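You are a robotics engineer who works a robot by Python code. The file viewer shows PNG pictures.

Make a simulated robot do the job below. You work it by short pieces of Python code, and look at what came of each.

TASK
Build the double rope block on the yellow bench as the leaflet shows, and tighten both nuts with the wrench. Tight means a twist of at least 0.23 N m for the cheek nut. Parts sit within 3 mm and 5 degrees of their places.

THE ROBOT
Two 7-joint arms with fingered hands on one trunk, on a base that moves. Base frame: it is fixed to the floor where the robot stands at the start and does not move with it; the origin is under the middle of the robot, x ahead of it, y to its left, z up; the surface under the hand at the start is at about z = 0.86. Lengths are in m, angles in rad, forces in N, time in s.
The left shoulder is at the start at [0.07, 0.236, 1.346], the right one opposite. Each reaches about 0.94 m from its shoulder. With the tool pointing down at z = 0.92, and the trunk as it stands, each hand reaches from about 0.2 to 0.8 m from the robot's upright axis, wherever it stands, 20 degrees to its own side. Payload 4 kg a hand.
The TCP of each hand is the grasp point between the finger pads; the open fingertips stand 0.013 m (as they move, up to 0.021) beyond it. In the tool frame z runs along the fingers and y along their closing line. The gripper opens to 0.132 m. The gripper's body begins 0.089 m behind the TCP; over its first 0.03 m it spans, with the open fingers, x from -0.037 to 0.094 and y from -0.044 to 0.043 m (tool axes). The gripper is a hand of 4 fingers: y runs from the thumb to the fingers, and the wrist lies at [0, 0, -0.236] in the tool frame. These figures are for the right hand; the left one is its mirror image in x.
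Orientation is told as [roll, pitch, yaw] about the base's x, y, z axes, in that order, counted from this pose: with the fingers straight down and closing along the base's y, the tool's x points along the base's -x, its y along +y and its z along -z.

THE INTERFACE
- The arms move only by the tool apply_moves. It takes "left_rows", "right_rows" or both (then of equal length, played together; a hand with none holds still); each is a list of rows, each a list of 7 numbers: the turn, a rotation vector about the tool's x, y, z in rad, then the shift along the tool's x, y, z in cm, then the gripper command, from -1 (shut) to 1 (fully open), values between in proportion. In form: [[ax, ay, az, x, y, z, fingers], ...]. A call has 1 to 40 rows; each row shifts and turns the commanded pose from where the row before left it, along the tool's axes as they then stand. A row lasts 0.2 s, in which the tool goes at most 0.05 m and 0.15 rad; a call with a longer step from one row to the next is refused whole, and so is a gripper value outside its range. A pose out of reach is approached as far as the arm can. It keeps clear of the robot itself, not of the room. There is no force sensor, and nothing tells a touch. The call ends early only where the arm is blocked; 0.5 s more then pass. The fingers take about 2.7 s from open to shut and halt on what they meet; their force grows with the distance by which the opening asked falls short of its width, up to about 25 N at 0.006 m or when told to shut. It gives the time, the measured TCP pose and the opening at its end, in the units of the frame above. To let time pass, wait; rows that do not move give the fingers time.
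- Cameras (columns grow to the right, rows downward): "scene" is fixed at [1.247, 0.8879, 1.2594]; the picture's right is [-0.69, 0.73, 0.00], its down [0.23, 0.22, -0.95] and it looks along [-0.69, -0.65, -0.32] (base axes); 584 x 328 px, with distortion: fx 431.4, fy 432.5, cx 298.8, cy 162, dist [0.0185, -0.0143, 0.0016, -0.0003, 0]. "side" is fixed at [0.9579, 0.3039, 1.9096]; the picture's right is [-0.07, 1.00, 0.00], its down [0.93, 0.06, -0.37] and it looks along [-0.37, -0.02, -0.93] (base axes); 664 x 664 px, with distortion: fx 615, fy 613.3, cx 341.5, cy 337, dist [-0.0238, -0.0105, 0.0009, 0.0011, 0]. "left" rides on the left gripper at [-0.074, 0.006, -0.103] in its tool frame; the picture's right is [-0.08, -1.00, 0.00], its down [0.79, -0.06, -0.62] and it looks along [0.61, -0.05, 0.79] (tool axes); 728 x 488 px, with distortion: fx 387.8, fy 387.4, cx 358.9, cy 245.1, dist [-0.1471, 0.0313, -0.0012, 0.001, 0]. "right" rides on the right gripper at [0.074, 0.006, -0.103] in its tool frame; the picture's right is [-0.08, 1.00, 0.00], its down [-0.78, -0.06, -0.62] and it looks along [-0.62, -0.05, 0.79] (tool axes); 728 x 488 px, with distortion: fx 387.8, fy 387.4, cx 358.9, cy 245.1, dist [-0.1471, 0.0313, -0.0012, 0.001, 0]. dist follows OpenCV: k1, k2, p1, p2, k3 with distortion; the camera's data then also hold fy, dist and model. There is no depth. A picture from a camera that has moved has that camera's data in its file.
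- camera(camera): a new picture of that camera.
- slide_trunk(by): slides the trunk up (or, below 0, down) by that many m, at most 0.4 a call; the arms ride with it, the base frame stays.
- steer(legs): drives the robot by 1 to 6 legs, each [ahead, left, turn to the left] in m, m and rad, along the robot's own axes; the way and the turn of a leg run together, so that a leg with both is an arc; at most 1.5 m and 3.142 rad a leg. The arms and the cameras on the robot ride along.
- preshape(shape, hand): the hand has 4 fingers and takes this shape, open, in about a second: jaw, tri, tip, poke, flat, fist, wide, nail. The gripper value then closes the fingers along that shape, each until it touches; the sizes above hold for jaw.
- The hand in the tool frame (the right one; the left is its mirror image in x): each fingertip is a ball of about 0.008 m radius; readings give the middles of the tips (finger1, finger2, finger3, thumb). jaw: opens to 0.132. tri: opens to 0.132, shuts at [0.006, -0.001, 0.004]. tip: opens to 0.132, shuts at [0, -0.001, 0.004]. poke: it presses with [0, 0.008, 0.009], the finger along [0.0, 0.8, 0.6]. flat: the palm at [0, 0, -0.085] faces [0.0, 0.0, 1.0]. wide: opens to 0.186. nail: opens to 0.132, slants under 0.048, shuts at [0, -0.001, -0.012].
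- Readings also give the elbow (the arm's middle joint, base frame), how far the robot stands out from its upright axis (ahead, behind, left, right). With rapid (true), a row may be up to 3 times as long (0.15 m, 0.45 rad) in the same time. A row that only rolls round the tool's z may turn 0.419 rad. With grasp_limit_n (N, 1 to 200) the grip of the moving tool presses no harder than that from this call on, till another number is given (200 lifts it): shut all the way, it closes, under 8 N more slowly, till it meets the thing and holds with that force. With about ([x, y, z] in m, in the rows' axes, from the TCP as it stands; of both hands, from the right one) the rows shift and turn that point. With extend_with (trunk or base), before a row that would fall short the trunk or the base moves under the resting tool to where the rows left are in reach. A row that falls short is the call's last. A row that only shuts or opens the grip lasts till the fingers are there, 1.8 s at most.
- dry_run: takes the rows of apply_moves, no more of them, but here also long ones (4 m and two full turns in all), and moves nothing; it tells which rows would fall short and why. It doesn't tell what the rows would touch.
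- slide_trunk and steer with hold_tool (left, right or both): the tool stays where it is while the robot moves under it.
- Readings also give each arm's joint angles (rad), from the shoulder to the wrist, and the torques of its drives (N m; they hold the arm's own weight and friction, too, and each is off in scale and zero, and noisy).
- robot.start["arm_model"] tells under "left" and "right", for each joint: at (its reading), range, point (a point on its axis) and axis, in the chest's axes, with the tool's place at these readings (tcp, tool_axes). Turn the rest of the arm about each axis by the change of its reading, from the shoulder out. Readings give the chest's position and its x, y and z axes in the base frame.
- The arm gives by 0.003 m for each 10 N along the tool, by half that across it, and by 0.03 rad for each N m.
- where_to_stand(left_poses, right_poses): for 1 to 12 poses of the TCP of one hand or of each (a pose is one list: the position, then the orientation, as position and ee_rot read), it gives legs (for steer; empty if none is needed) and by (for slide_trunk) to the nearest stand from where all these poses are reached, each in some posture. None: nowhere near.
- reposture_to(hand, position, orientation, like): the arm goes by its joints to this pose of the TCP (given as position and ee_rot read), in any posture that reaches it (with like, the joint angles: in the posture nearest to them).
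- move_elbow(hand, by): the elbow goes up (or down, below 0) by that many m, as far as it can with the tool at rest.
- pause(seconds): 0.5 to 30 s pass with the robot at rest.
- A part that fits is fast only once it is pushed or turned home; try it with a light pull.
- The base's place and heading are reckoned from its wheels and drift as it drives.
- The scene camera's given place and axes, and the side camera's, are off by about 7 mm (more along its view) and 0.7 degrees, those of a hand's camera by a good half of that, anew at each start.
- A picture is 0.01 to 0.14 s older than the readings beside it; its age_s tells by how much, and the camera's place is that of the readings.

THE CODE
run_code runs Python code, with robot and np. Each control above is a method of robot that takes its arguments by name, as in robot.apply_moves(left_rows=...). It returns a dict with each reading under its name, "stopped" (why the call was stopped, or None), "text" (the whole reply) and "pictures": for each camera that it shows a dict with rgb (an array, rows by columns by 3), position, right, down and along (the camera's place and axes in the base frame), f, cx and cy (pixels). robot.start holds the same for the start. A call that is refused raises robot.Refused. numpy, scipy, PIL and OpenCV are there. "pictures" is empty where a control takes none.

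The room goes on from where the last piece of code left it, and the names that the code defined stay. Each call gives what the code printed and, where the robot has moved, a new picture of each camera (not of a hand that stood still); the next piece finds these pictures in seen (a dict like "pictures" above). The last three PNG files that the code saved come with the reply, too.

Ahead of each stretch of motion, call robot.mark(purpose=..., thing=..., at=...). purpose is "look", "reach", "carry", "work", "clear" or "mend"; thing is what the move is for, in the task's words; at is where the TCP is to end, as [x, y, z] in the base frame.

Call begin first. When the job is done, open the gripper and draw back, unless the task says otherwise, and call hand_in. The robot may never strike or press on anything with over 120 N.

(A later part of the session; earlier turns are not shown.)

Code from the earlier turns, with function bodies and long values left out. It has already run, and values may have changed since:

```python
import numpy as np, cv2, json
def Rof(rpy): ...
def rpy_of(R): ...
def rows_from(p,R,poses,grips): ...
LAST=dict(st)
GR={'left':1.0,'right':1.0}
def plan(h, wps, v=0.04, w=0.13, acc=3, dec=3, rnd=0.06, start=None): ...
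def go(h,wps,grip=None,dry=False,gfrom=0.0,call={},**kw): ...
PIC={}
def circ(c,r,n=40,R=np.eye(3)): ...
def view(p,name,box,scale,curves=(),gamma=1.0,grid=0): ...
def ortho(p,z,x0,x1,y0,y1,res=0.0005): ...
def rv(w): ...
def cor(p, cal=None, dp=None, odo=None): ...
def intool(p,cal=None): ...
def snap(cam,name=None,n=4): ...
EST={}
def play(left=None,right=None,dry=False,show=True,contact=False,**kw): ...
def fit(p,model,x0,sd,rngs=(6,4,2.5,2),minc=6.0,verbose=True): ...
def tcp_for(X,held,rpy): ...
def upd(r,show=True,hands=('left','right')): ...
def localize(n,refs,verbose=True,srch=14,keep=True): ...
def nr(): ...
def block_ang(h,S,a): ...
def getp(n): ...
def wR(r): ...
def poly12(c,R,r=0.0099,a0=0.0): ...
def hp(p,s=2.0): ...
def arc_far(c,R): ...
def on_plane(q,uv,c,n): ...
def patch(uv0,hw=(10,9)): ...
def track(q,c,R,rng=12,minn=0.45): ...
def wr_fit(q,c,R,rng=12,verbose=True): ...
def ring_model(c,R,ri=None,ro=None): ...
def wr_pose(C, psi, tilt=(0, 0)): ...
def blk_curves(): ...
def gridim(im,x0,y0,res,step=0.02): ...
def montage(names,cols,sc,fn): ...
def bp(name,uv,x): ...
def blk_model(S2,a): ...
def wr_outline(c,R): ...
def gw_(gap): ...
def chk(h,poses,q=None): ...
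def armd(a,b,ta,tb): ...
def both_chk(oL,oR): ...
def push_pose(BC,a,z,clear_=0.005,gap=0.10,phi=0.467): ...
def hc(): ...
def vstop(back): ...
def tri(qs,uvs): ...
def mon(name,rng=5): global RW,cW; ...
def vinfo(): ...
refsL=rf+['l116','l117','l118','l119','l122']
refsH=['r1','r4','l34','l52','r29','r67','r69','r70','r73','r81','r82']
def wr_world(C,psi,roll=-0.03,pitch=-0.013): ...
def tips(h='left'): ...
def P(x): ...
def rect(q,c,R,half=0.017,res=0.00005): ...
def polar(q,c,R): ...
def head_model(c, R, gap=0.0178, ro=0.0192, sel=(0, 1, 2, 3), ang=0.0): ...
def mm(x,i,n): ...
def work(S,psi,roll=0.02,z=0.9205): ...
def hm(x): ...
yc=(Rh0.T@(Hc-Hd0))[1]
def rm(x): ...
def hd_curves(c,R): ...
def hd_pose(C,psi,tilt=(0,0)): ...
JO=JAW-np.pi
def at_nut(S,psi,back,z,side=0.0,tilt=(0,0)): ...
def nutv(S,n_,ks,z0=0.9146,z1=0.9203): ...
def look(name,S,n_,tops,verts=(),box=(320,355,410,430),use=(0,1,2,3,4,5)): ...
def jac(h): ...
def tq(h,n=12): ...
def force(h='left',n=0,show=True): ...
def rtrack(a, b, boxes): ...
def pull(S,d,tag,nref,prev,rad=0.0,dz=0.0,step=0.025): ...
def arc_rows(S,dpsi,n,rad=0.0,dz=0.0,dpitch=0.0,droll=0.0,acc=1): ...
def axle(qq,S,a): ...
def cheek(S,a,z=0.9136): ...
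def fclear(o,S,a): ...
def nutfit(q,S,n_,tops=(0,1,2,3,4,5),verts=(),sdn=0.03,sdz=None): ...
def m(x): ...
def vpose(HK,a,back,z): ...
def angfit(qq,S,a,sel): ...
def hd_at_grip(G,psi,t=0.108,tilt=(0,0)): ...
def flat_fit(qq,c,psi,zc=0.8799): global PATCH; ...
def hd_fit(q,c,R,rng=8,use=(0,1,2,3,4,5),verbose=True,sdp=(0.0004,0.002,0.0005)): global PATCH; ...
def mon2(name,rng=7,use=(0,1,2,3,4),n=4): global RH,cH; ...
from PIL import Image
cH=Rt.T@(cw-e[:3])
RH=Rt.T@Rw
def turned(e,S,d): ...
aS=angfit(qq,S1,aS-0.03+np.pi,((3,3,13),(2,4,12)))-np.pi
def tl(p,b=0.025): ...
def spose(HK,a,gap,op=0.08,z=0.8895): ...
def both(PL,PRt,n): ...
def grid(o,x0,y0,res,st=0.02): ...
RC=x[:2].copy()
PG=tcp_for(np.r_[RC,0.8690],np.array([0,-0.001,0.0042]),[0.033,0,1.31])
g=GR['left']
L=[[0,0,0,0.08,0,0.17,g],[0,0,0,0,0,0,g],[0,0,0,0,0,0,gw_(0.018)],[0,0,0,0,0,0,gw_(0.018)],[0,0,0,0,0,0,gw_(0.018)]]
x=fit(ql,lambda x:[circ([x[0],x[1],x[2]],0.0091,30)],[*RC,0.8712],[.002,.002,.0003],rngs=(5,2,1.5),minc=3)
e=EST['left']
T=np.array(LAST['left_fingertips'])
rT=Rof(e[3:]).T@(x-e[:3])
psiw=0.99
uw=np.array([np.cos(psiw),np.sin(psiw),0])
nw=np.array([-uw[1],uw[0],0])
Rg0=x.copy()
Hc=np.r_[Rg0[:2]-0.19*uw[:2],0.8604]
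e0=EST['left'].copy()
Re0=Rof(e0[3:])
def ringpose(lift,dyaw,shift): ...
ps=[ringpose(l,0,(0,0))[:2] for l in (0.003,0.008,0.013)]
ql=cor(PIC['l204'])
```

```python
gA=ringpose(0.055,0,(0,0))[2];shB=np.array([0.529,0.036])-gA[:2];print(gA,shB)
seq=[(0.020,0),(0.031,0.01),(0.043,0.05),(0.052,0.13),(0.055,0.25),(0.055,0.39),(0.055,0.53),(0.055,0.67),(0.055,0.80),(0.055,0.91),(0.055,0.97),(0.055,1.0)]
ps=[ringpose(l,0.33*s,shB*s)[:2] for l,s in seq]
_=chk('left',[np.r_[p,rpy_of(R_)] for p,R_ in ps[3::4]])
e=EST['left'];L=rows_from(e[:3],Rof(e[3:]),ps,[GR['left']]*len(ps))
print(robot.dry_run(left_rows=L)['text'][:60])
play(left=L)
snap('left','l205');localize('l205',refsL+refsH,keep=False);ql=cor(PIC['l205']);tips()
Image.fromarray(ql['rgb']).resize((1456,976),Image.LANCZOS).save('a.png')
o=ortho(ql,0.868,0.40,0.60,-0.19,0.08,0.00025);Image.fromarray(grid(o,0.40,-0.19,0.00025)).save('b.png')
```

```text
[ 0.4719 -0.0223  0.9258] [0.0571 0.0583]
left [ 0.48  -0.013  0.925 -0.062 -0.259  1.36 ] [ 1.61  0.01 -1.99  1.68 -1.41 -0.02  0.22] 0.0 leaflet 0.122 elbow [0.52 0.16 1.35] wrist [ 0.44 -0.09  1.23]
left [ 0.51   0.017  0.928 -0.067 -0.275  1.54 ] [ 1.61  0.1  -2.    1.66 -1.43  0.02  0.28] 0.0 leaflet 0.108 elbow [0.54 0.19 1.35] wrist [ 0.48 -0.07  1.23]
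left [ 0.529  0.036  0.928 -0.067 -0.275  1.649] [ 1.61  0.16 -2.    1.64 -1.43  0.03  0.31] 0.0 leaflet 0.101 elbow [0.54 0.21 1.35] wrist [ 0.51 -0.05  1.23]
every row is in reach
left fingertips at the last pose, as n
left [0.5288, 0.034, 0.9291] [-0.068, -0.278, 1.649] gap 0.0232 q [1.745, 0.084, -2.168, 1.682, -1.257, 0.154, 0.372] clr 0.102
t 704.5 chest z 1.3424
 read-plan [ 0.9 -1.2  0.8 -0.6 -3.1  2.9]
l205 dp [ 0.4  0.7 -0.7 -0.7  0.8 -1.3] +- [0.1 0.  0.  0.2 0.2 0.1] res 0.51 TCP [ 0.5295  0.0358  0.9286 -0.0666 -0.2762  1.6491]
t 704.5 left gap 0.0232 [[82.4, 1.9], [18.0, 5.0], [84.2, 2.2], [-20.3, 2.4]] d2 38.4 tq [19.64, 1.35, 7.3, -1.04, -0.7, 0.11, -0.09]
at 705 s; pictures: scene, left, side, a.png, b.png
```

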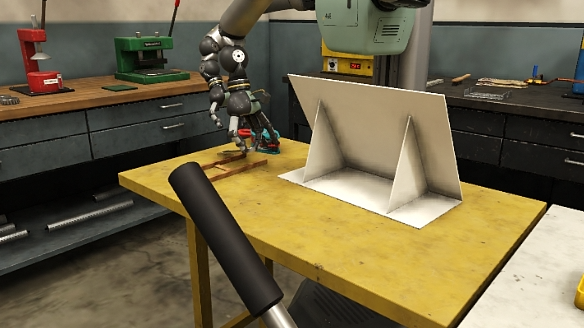

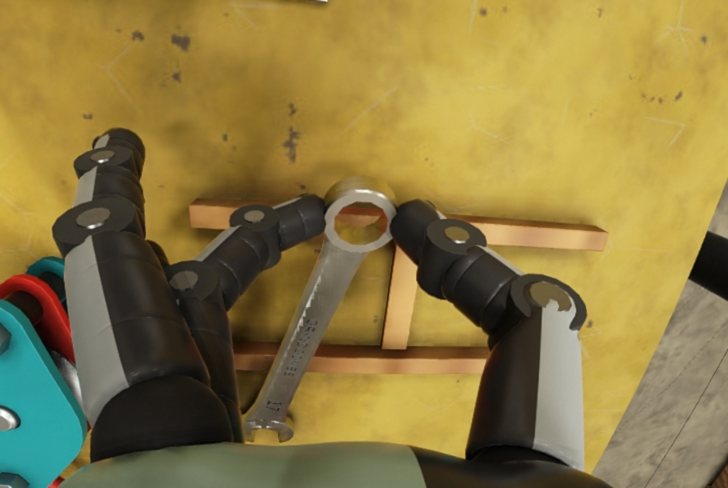

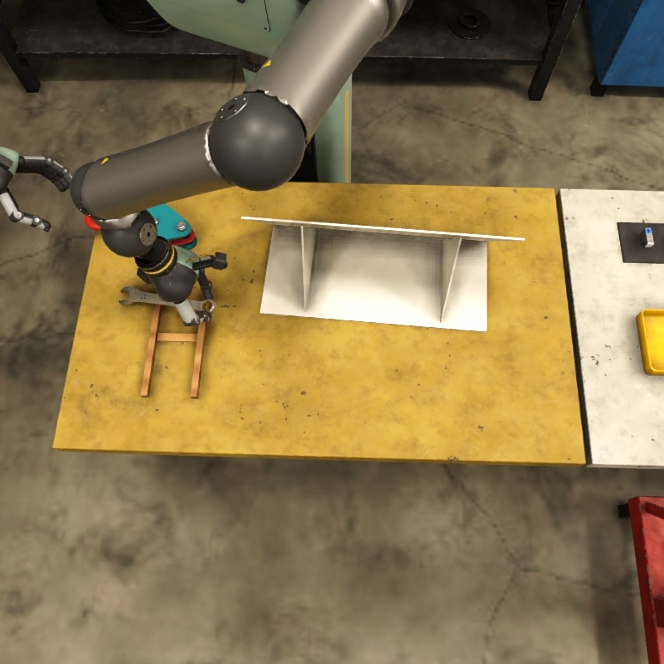

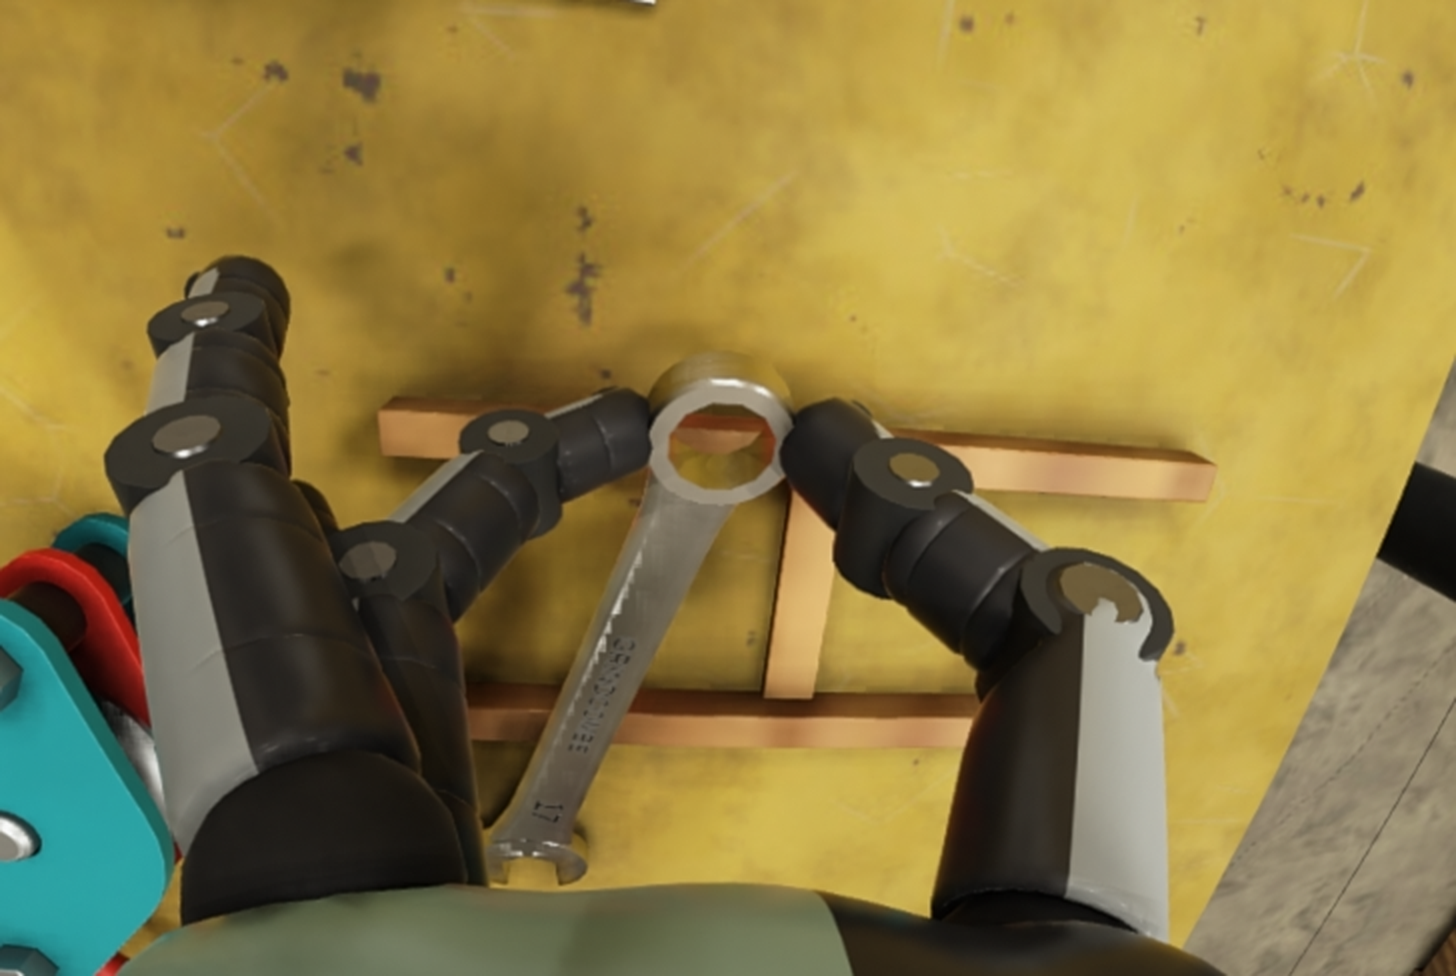

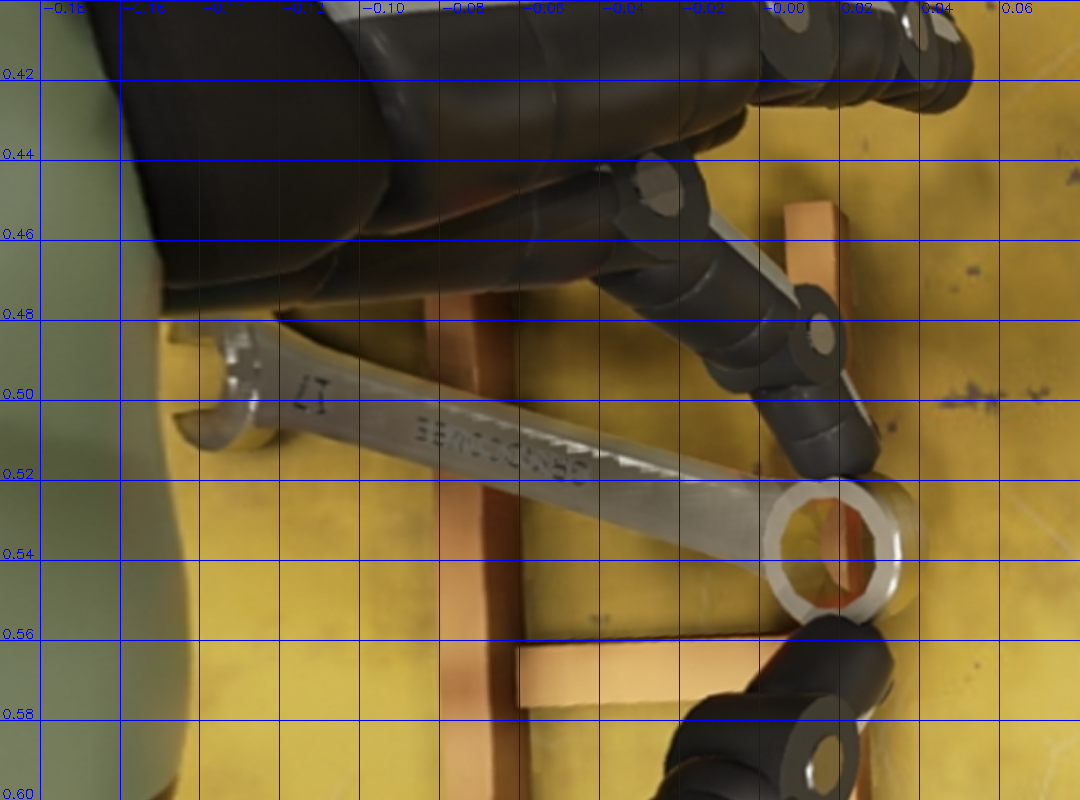

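```python
def ringpose2(th,dyaw,rg):
    Rr=rv([0,0,dyaw])@rv(-th*nw);return np.array(rg)+Rr@(e0[:3]-Rg0),Rr@Re0
g0=np.array([0.529,0.036,0.9258]);g1=np.array([0.527,0.059,0.8826]);th0=np.arcsin(0.055/0.19)
ps=[]
for s,sy in ((0.06,0.04),(0.18,0.15),(0.34,0.33),(0.51,0.53),(0.68,0.73),(0.83,0.89),(0.94,0.98),(1.0,1.0)):
    ps.append(ringpose2(th0+(-0.011-th0)*s,0.33,np.r_[g0[:2]+(g1[:2]-g0[:2])*sy,g0[2]+(g1[2]-g0[2])*s]))
_=chk('left',[np.r_[p,rpy_of(R_)] for p,R_ in ps[-1:]])
e=EST['left'];L=rows_from(e[:3],Rof(e[3:]),ps,[GR['left']]*len(ps))
play(left=L,contact=True)
snap('left','l206');localize('l206',refsL+refsH,keep=False);ql=cor(PIC['l206']);tips()
Image.fromarray(ql['rgb']).resize((1456,976),Image.LANCZOS).save('a.png')
o=ortho(ql,0.879,0.40,0.60,-0.19,0.08,0.00025);Image.fromarray(grid(o,0.40,-0.19,0.00025)).save('b.png')
```

```text
left [0.527 0.06  0.885 0.03  0.014 1.636] [ 1.67  0.41 -2.2   1.85 -0.95 -0.04  0.21] 0.0 leaflet 0.031 elbow [0.55 0.3  1.36] wrist [0.54 0.06 1.2 ]
left [0.5278, 0.0595, 0.8857] [0.026, 0.015, 1.635] gap 0.0231 q [1.684, 0.407, -2.208, 1.862, -0.949, -0.04, 0.23] clr 0.029
t 706.6 chest z 1.3409
 read-plan [ 1.7  0.6  0.8 -3.6  0.7  1.7]
l206 dp [ 0.1  0.3 -0.5 -1.6  1.3  0.3] +- [0.1 0.  0.  0.1 0.3 0.2] res 0.65 TCP [0.5281 0.0611 0.8851 0.0271 0.0164 1.6385]
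t 706.6 left gap 0.0231 [[82.4, 1.9], [18.0, 5.0], [84.2, 2.2], [-20.3, 2.4]] d2 38.4 tq [19.04, 0.93, 8.12, 0.71, 0.23, 0.0, -0.04]
at 707 s; pictures: scene, left, side, a.png, b.png
```

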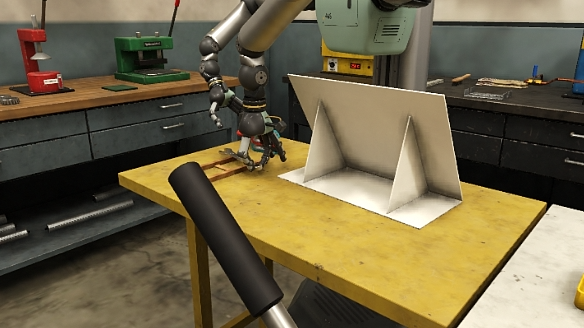

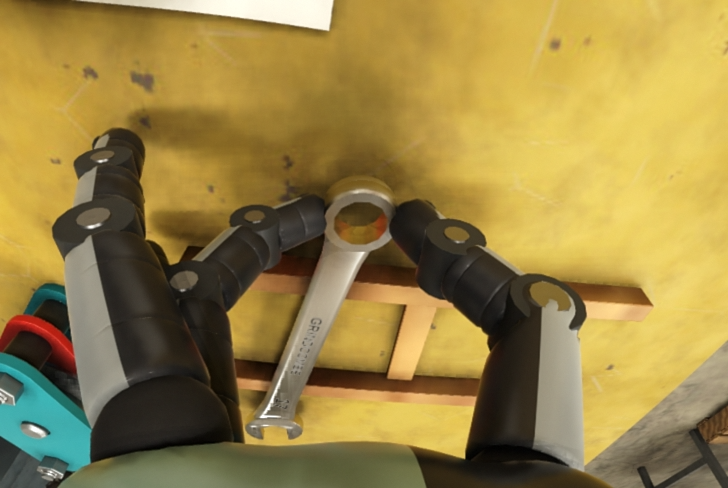

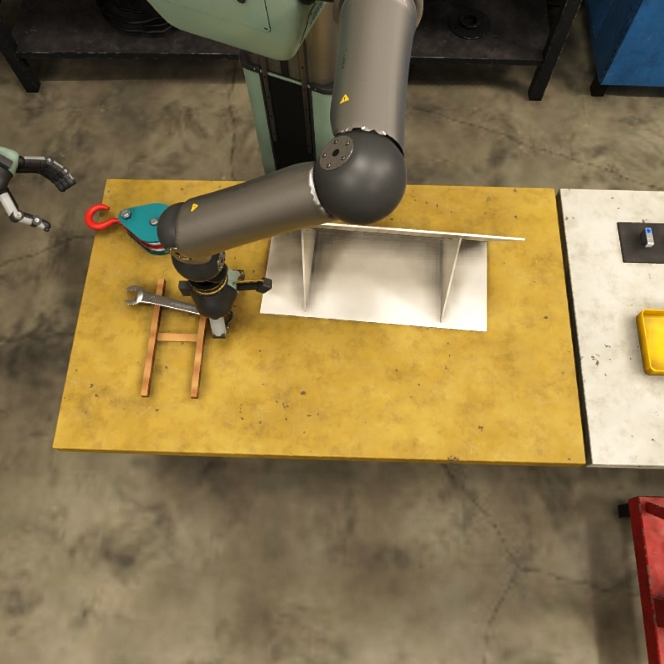

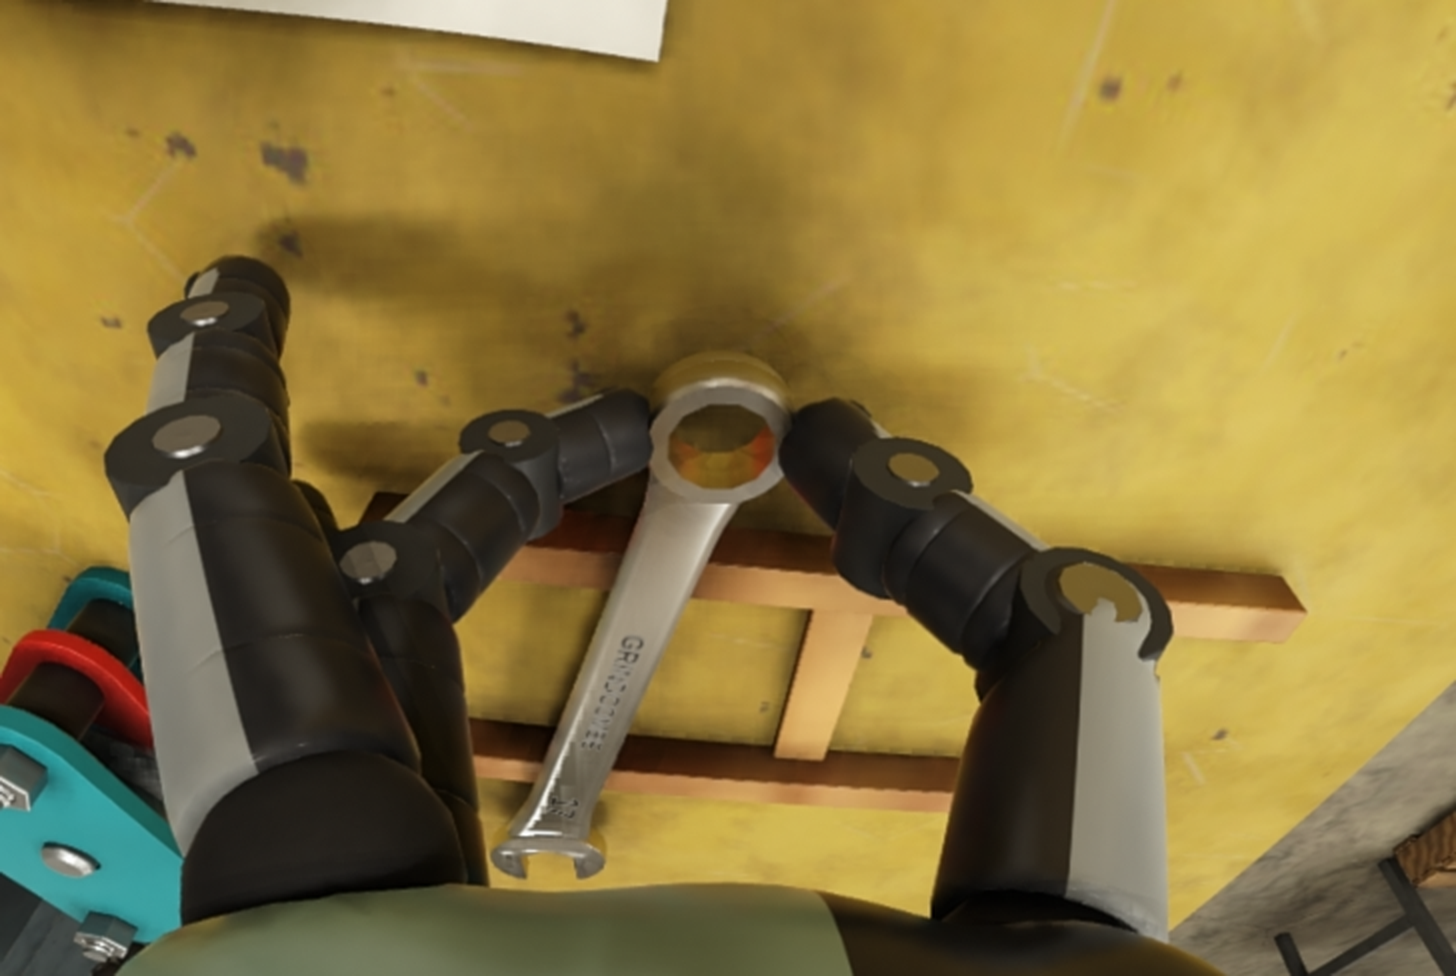

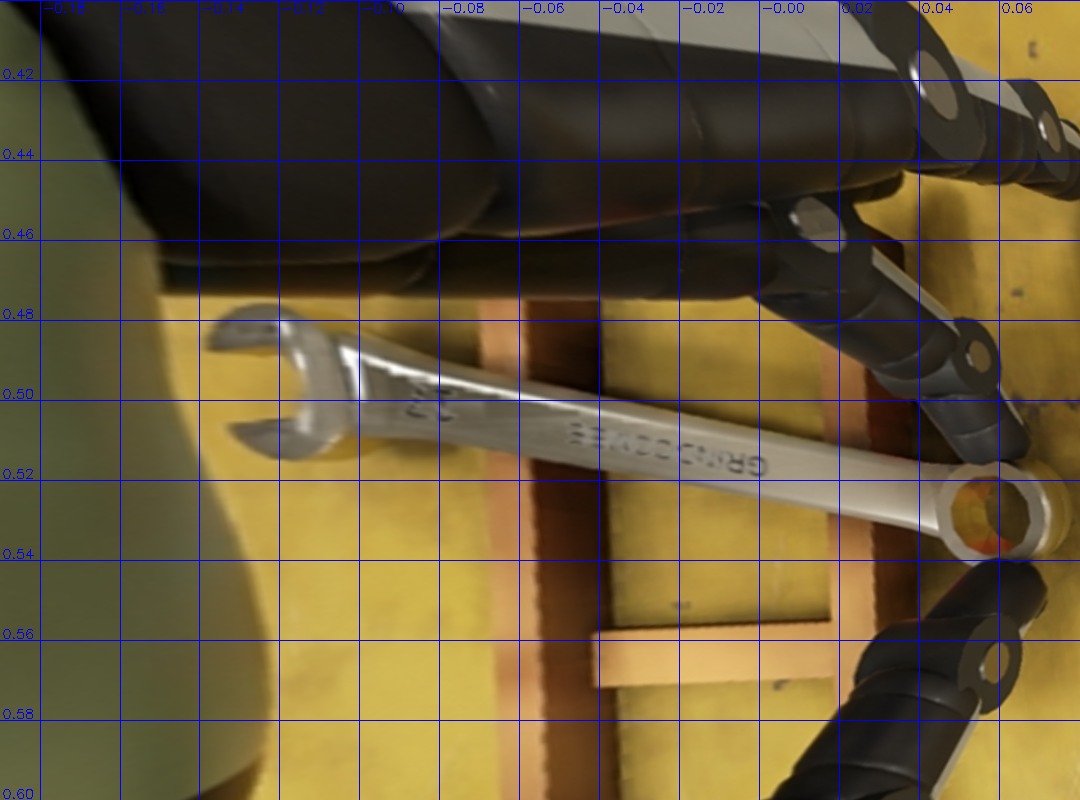

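```python
e=EST['left'].copy()
play(left=[[0,0,0,0,0,0.03,gw_(0.038)],[0,0,0,0,0,0,gw_(0.038)],[0,0,0,0,0,0,gw_(0.038)]],show=False)
e=EST['left'].copy();W1=e.copy();W1[2]=0.905
PA=np.array([0.511,-0.035,0.905,0.02,0,1.395])
robot.mark(purpose='reach',thing='wrench',at=[0.511,-0.035,0.8803])
go('left',[W1,PA],v=0.025,rnd=0.012,acc=2,dec=2)
upd(robot.preshape(shape='jaw',hand='left'),show=False);GR['left']=1.0
snap('left','l207');localize('l207',refsL+refsH,keep=False);qq=cor(PIC['l207']);tips()
cw,Rw=flat_fit(qq,np.array([0.4965,-0.122]),1.39);cw,Rw=flat_fit(qq,cw,np.arctan2(Rw[1,0],Rw[0,0]))
view(qq,'a.png',(0,0,728,488),2,hd_curves(cw,Rw),gamma=0.8);
```

```text
left [0.5094, -0.0367, 0.9041] [0.02, 0.005, 1.393] gap 0.037 q [1.684, 0.14, -2.142, 1.686, -0.998, 0.068, 0.115] clr 0.108
t 710.2 chest z 1.3456
 read-plan [-0.7 -0.5 -0.9 -0.   5.   0.6]
l207 dp [-1.   0.2 -0.3 -0.5  1.3 -1.1] +- [0.  0.  0.  0.2 0.1 0.1] res 0.5 TCP [ 0.5097 -0.0353  0.9042  0.0237  0.0035  1.3955]
t 711.1 left gap 0.132 [[75.2, 4.8], [71.2, 6.1], [75.7, 4.7], [-73.0, 5.2]] d2 144.2 tq [19.85, 1.4, 8.22, -0.37, 0.02, 0.03, -0.06]
flat [ 0.4956 -0.1198  1.3805] [0.98, 0.88, 0.77, 0.59, 0.71] 0.24
flat [ 0.4956 -0.1198  1.3805] [0.98, 0.89, 0.77, 0.59, 0.71] 0.24
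at 711 s; pictures: scene, left, side, a.png
```

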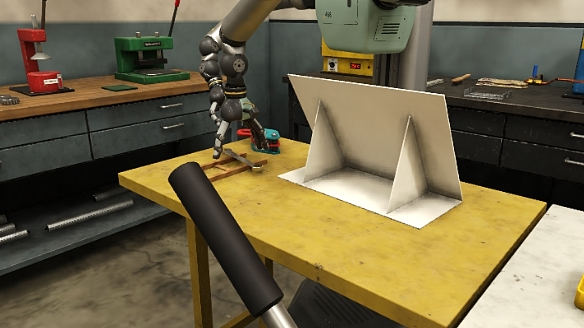

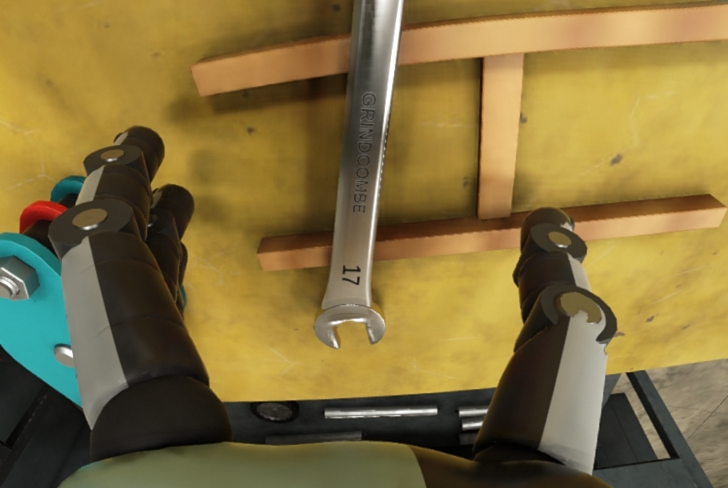

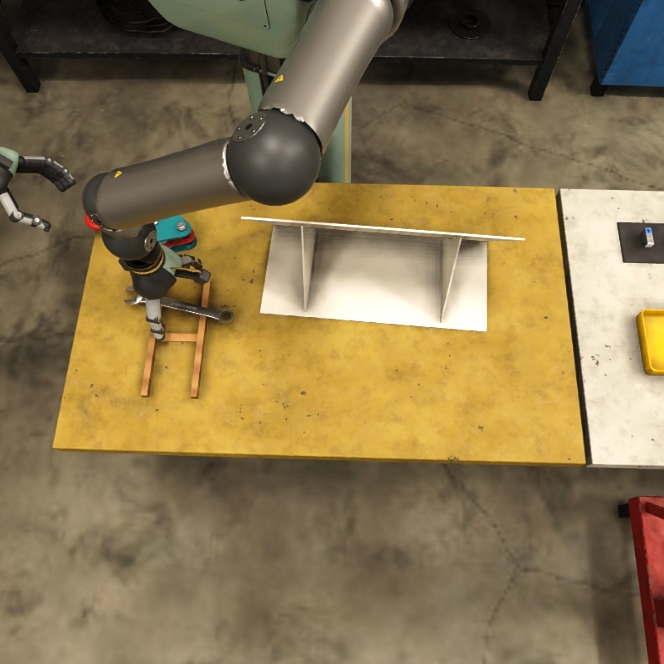

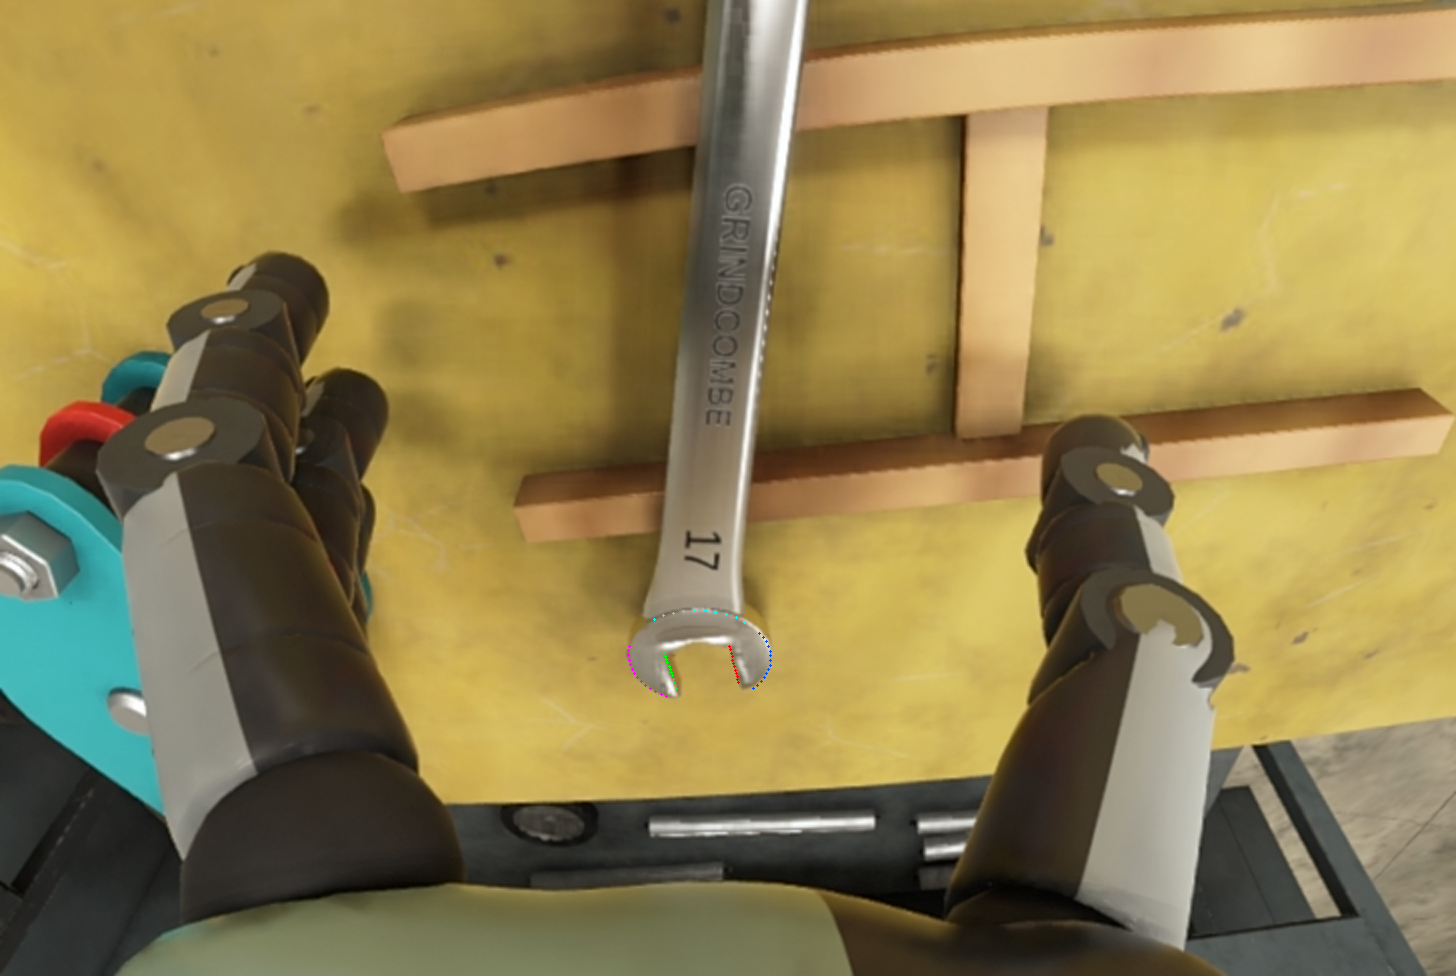

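```python
psi=np.arctan2(Rw[1,0],Rw[0,0]);TG=0.0895
G=cw+Rw@np.array([TG,yc,-0.0032])
tg=tcp_for(G,np.array([0,-0.001,0.0036]),[0.02,0,psi]);print(tg.round(4))
e=EST['left'];u=[0.02,0.06,0.11,0.17,0.23,0.30,0.38,0.48,0.62,0.78,0.91,0.98,1.0]
ps=[]
for s in u:
    o=e+(tg-e)*min(1,2.2*s);o[2]=e[2]+(tg[2]-e[2])*s;ps.append((o[:3],Rof(o[3:])))
play(left=rows_from(e[:3],Rof(e[3:]),ps,[gw_(0.028)]*len(ps)))
def pregrip(name):
    global cw,Rw,cH,RH,qq
    snap('left',name);tips();localize(name,refsH,keep=False);qq=cor(PIC[name]);e=EST['left']
    cw,Rw=flat_fit(qq,cw,np.arctan2(Rw[1,0],Rw[0,0]))
    Rt=Rof(e[3:]);G=cw+Rw@np.array([TG,yc,-0.0032]);print('G',G.round(4),'in tool',(Rt.T@(G-e[:3])).round(4))
    cH=Rt.T@(cw-e[:3]);RH=Rt.T@Rw
    hd_fit(intool(PIC[name]),cH,RH,4,(0,1,2,3,4),sdp=(0.002,0.002,0.002))
    return Rt.T@(G-e[:3])
gt=pregrip('l208')
```

```text
[ 0.5087 -0.0312  0.8803  0.02    0.      1.3805]
left [0.5081, -0.0317, 0.8806] [0.019, -0.007, 1.377] gap 0.0282 q [1.642, 0.124, -2.168, 1.656, -0.981, 0.038, 0.087] clr 0.097
t 716.4 chest z 1.3456
 read-plan [ 0.2  0.7  0.3 -1.  -7.  -0.9]
t 716.4 left gap 0.0282 [[22.7, 5.7], [21.9, 4.8], [21.8, 5.0], [-24.6, 3.2]] d2 46.5 tq [19.28, 1.58, 7.65, 0.13, 0.11, -0.08, -0.12]
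l208 dp [ 0.2 -0.5 -0.5 -0.9  1.7 -1.4] +- [0.1 0.1 0.1 0.3 0.2 0.3] res 0.51 TCP [ 0.5087 -0.031   0.8811  0.0201 -0.0056  1.3782]
flat [ 0.4955 -0.1199  1.3799] [0.98, 0.94, 0.9, 0.64, 0.46] 0.26
G [ 0.5096 -0.0315  0.8767] in tool [ 0.0003 -0.001   0.0043]
head top [ 0.0899 -0.0042  0.0008] rot [-0.011  0.006 -0.002] ncc [0.97, 0.94, 0.9, 0.65, 0.46] res 0.33 grip pt [ 0.0004 -0.001   0.0045]
at 716 s; pictures: scene, left, side
```

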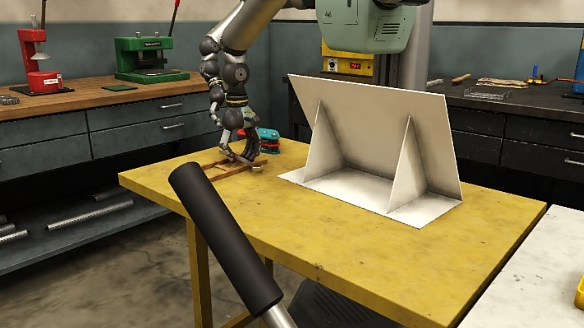

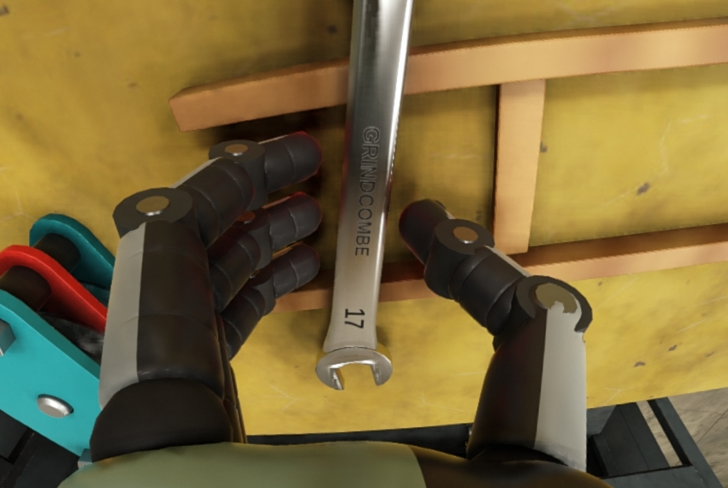

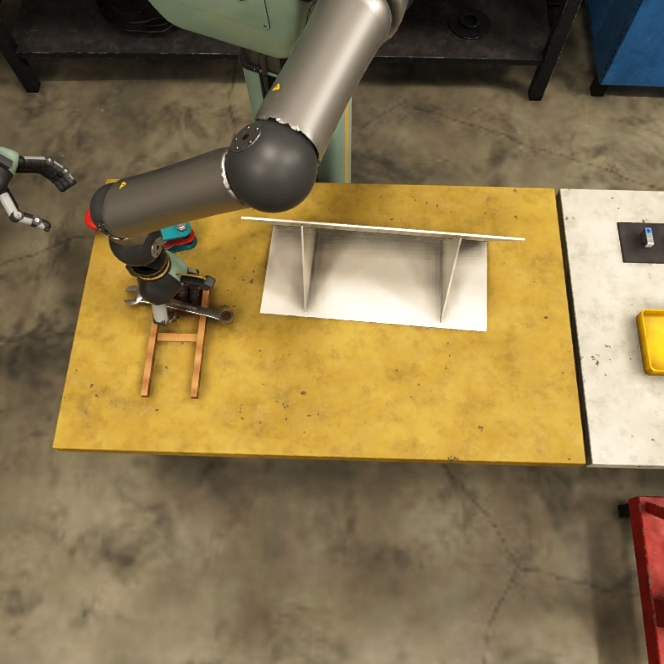

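```python
play(left=[[0,0,0,0,0,0.10,GR['left']]])
gt=pregrip('l209')
```

```text
left [0.5082, -0.0329, 0.8808] [0.019, -0.007, 1.377] gap 0.0282 q [1.641, 0.124, -2.169, 1.655, -0.981, 0.038, 0.086] clr 0.097
t 716.8 chest z 1.3456
 read-plan [ 0.4 -0.7  0.7 -1.1 -1.4  1.5]
t 716.8 left gap 0.0282 [[22.7, 5.7], [21.9, 4.8], [21.8, 5.0], [-24.6, 3.2]] d2 46.5 tq [19.35, 0.5, 7.92, -0.36, 0.02, 0.06, -0.1]
l209 dp [-0.4 -0.1 -0.7 -1.   0.9 -1. ] +- [0.1 0.1 0.1 0.3 0.2 0.3] res 0.53 TCP [ 0.5087 -0.0314  0.8801  0.0202 -0.0056  1.3784]
flat [ 0.4955 -0.1199  1.38  ] [0.98, 0.95, 0.91, 0.63, 0.46] 0.29
G [ 0.5095 -0.0315  0.8767] in tool [-0.     -0.0009  0.0034]
head top [ 0.0895 -0.0041 -0.0002] rot [-0.013  0.006 -0.002] ncc [0.97, 0.95, 0.91, 0.63, 0.46] res 0.29 grip pt [ 0.0001 -0.0009  0.0035]
at 717 s; pictures: scene, side
```

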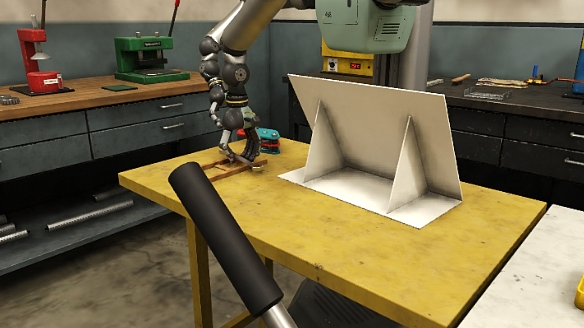

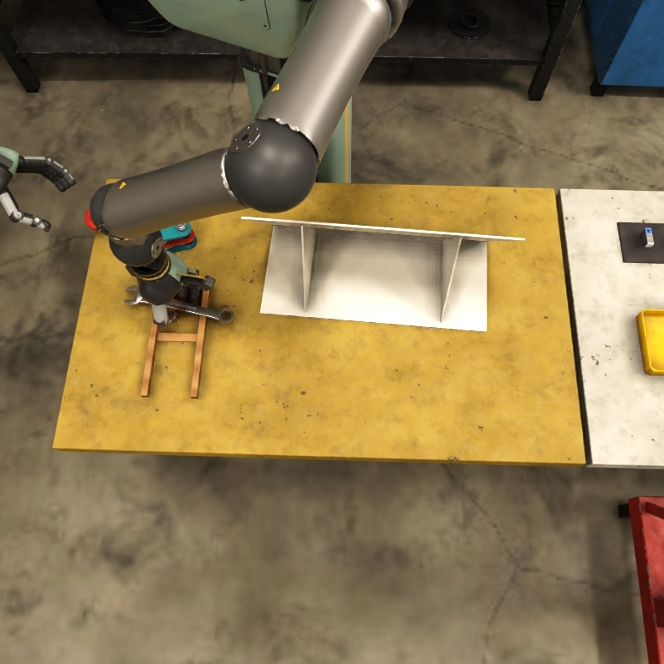

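```python
play(left=[[0,0,0,0,0,0,gw_(0.011)]]*3,grasp_limit_n=12)
q=mon2('l210')
c1,R1=hd_fit(intool(q),cH,RH,3,(0,1,2,3,4),sdp=(0.002,0.002,0.002))
view(intool(q),'a.png',(150,0,600,440),3,hd_curves(cH,RH)[:5],gamma=0.8);
```

```text
left [0.5082, -0.0329, 0.8805] [0.019, -0.007, 1.378] gap 0.0173 q [1.639, 0.122, -2.169, 1.655, -0.981, 0.037, 0.086] clr 0.096
t 718.4 chest z 1.3456
 read-plan [ 0.4 -0.3  0.4 -1.2 -1.4  2.2]
t 718.4 left gap 0.0173 [[15.4, 3.5], [15.5, 5.2], [15.1, 4.5], [-15.6, 2.4]] d2 31.2 tq [20.08, 0.45, 8.32, -0.24, 0.04, 0.04, -0.08]
head top [ 0.0895 -0.0037 -0.0006] rot [ 0.04   0.003 -0.012] ncc [0.97, 0.95, 0.9, 0.53] res 0.35 grip pt [0.0001 0.0002 0.003 ]
head top [ 0.0892 -0.0037 -0.0008] rot [ 0.04  -0.001 -0.012] ncc [0.97, 0.95, 0.9, 0.53] res 0.26 grip pt [-0.0003  0.0002  0.0024]
at 718 s; pictures: scene, left, side, a.png
```

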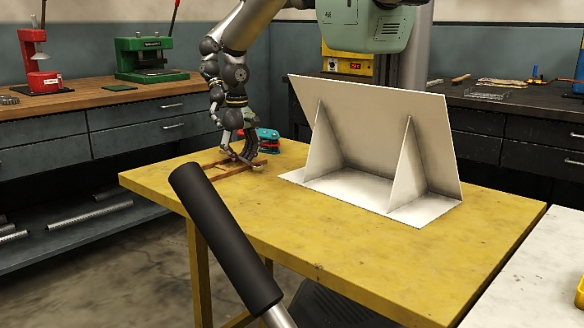

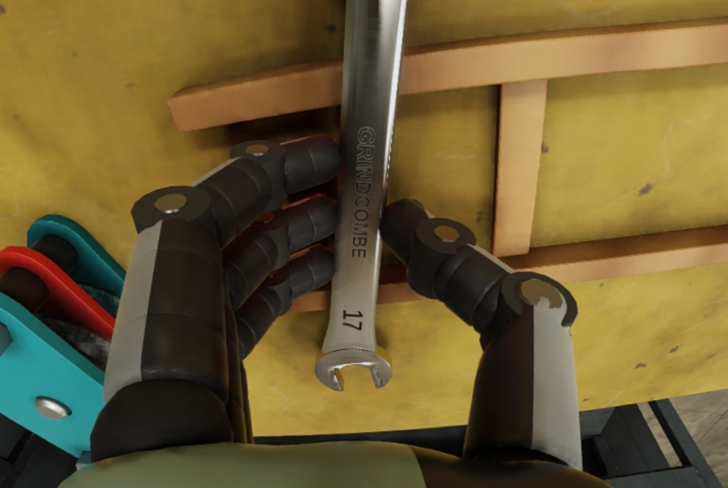

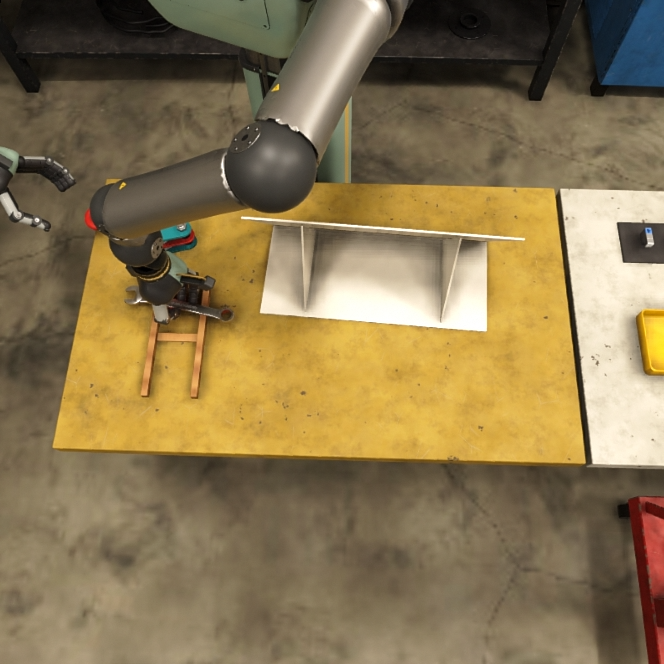

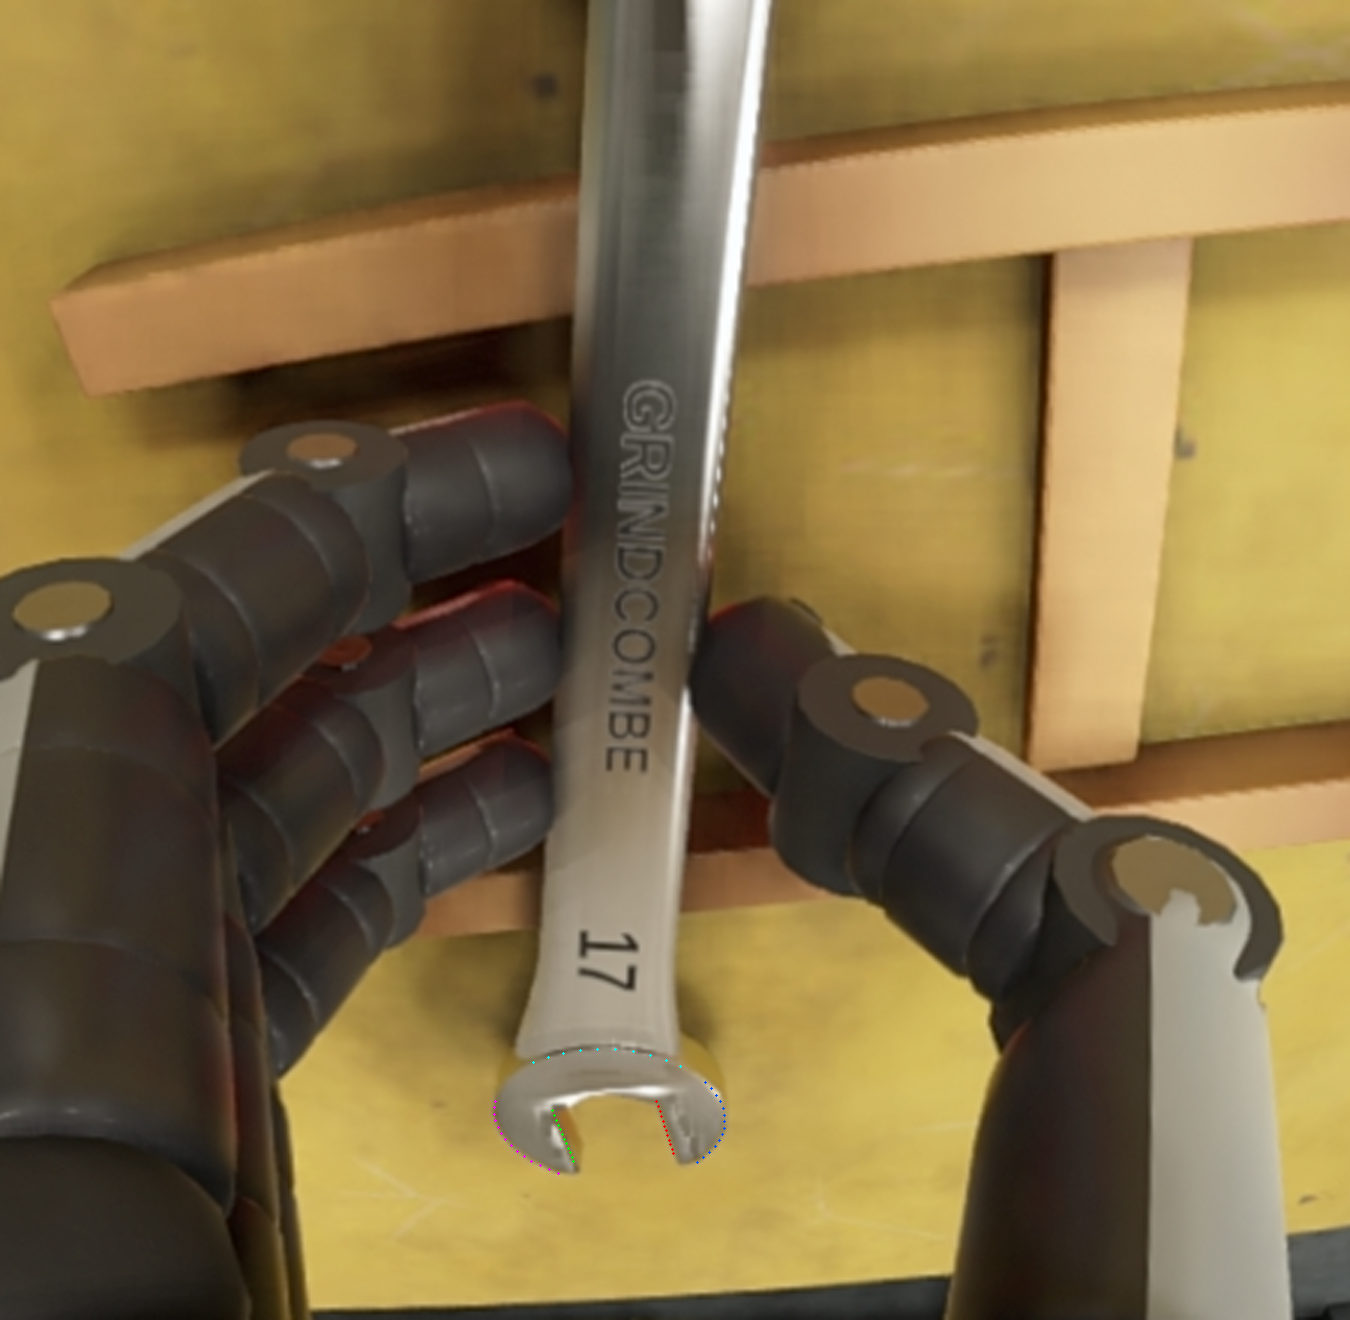

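```python
S2=np.array([0.3457,-0.1504]);n2=0.488;psi2=n2+0.5236-JO
for p in (0.085,0.1,0.115):
    print(p,[fclear(at_nut(S2,ps_,bk,0.9222+0.012*(p-0.085)+bk*0.05,tilt=tl(p)),S2,aS) for ps_,bk in ((psi2,0.024),(psi2,0.012),(psi2,0.003),(psi2-0.15,0.003),(psi2-0.3,0.003),(psi2-0.5,0.003))])
PT=0.10
e=EST['left'];P1=at_nut(S2,psi2,0.029,0.931,tilt=tl(PT))
W1=e.copy();W1[2]=0.943;W1[:2]+=0.10*(P1[:2]-e[:2]);W1[3:]+=0.15*(P1[3:]-e[3:])
W2=e+0.6*(P1-e);W2[2]=0.946
w0,out=plan('left',[W1,W2,P1],v=0.022,w=0.11,rnd=0.02,acc=2,dec=2)
for o in out:
    H_=o[:3]+Rof(o[3:])@cH;print(H_.round(3),'fclear',fclear(o,S2,aS))
_=chk('left',[P1]+[at_nut(S2+np.array([0.025,0.004])*s,ps_,0.003,0.9224,tilt=tl(PT)) for s,ps_ in ((0,psi2),(1,0.25),(1,-0.25))])
```

```text
0.085 [np.float64(3.7), np.float64(2.9), np.float64(2.5), np.float64(2.5), np.float64(2.5), np.float64(7.6)]
0.1 [np.float64(4.9), np.float64(4.2), np.float64(3.7), np.float64(3.7), np.float64(3.7), np.float64(8.5)]
0.115 [np.float64(6.1), np.float64(5.4), np.float64(4.9), np.float64(4.9), np.float64(4.9), np.float64(9.4)]
[ 0.494 -0.12   0.887] fclear 71.5
[ 0.49  -0.121  0.901] fclear 69.4
[ 0.484 -0.121  0.921] fclear 68.8
[ 0.47  -0.123  0.938] fclear 67.1
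[ 0.447 -0.125  0.941] fclear 57.3
[ 0.424 -0.127  0.941] fclear 46.4
[ 0.402 -0.128  0.938] fclear 34.3
[ 0.381 -0.127  0.935] fclear 22.2
[ 0.368 -0.126  0.932] fclear 15.5
[ 0.361 -0.126  0.931] fclear 13.0
left [ 0.425 -0.064  0.94   0.093 -0.098  0.728] [ 1.79 -0.12 -2.12  1.74 -1.09  0.19 -0.25] 0.0 leaflet 0.149 elbow [0.5  0.12 1.41] wrist [ 0.41 -0.1   1.25]
left [ 0.411 -0.086  0.931  0.093 -0.098  0.728] [ 1.76 -0.19 -2.12  1.68 -1.09  0.2  -0.24] 0.0 leaflet 0.169 elbow [0.49 0.1  1.4 ] wrist [ 0.4  -0.12  1.24]
left [ 0.459 -0.121  0.931  0.093 -0.098  0.235] [ 1.83 -0.29 -2.24  1.52 -0.97  0.29 -0.78] 0.0 leaflet 0.198 elbow [0.46 0.07 1.41] wrist [ 0.42 -0.14  1.24]
left [ 0.461 -0.166  0.931  0.093 -0.098 -0.265] [ 1.82 -0.38 -2.24  1.39 -0.97  0.28 -1.28] 0.0001 leaflet 0.211 elbow [0.44 0.05 1.4 ] wrist [ 0.41 -0.17  1.24]
at 718 s; pictures: none, as the robot has not moved
```

```python
PT=0.125
P1=at_nut(S2,psi2,0.029,0.931,tilt=tl(PT))
W1=e.copy();W1[2]=0.943;W1[:2]+=0.10*(P1[:2]-e[:2]);W1[3:]+=0.15*(P1[3:]-e[3:])
W2=e+0.6*(P1-e);W2[2]=0.948
robot.mark(purpose='carry',thing='wrench to the hook-end cheek nut',at=[float(v) for v in P1[:3]])
go('left',[W1,W2,P1],v=0.02,w=0.11,rnd=0.02,acc=2,dec=2)
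x,Hw,Rh,qq=look('l211',S2,n2,(0,3,4),(1,4),box=(305,335,400,425));force()
```

```text
left [0.4235, -0.064, 0.9422] [0.095, -0.12, 0.728] gap 0.0173 q [1.812, -0.145, -2.112, 1.754, -1.105, 0.199, -0.223] clr 0.149
t 720.8 chest z 1.3424
 read-plan [-0.6  0.9  0.5 -5.1  2.2  3.8]
t 720.8 left gap 0.0173 [[15.4, 3.5], [15.5, 5.2], [15.1, 4.5], [-15.6, 2.4]] d2 31.2 tq [17.38, 2.73, 7.98, -1.29, -0.39, 0.06, -0.04]
head top [ 0.0896 -0.0038 -0.0001] rot [ 0.04  -0.003 -0.013] ncc [0.96, 0.97, 0.94, 0.75] res 0.34 grip pt [0.0001 0.0002 0.0029]
l211 dp [-0.6  0.  -1.  -0.   0.5  0.2] +- [0.1 0.1 0.  0.3 0.3 0.1] res 0.42 TCP [ 0.4239 -0.0634  0.9414  0.0955 -0.1199  0.729 ]
fit [ 0.3456 -0.1502  0.4885] +- [0.0001 0.0001 0.0233] n 48 res px 0.28
head [ 0.3601 -0.1254  0.9304] [ 0.054 -0.124  0.742] back 28.71 side 0.88 jaw-nut angle -0.002
F tangential -0.46 radial(out) 1.40 Mz -0.040 -> twist -0.050
at 721 s; pictures: scene, left, side, b.png
```

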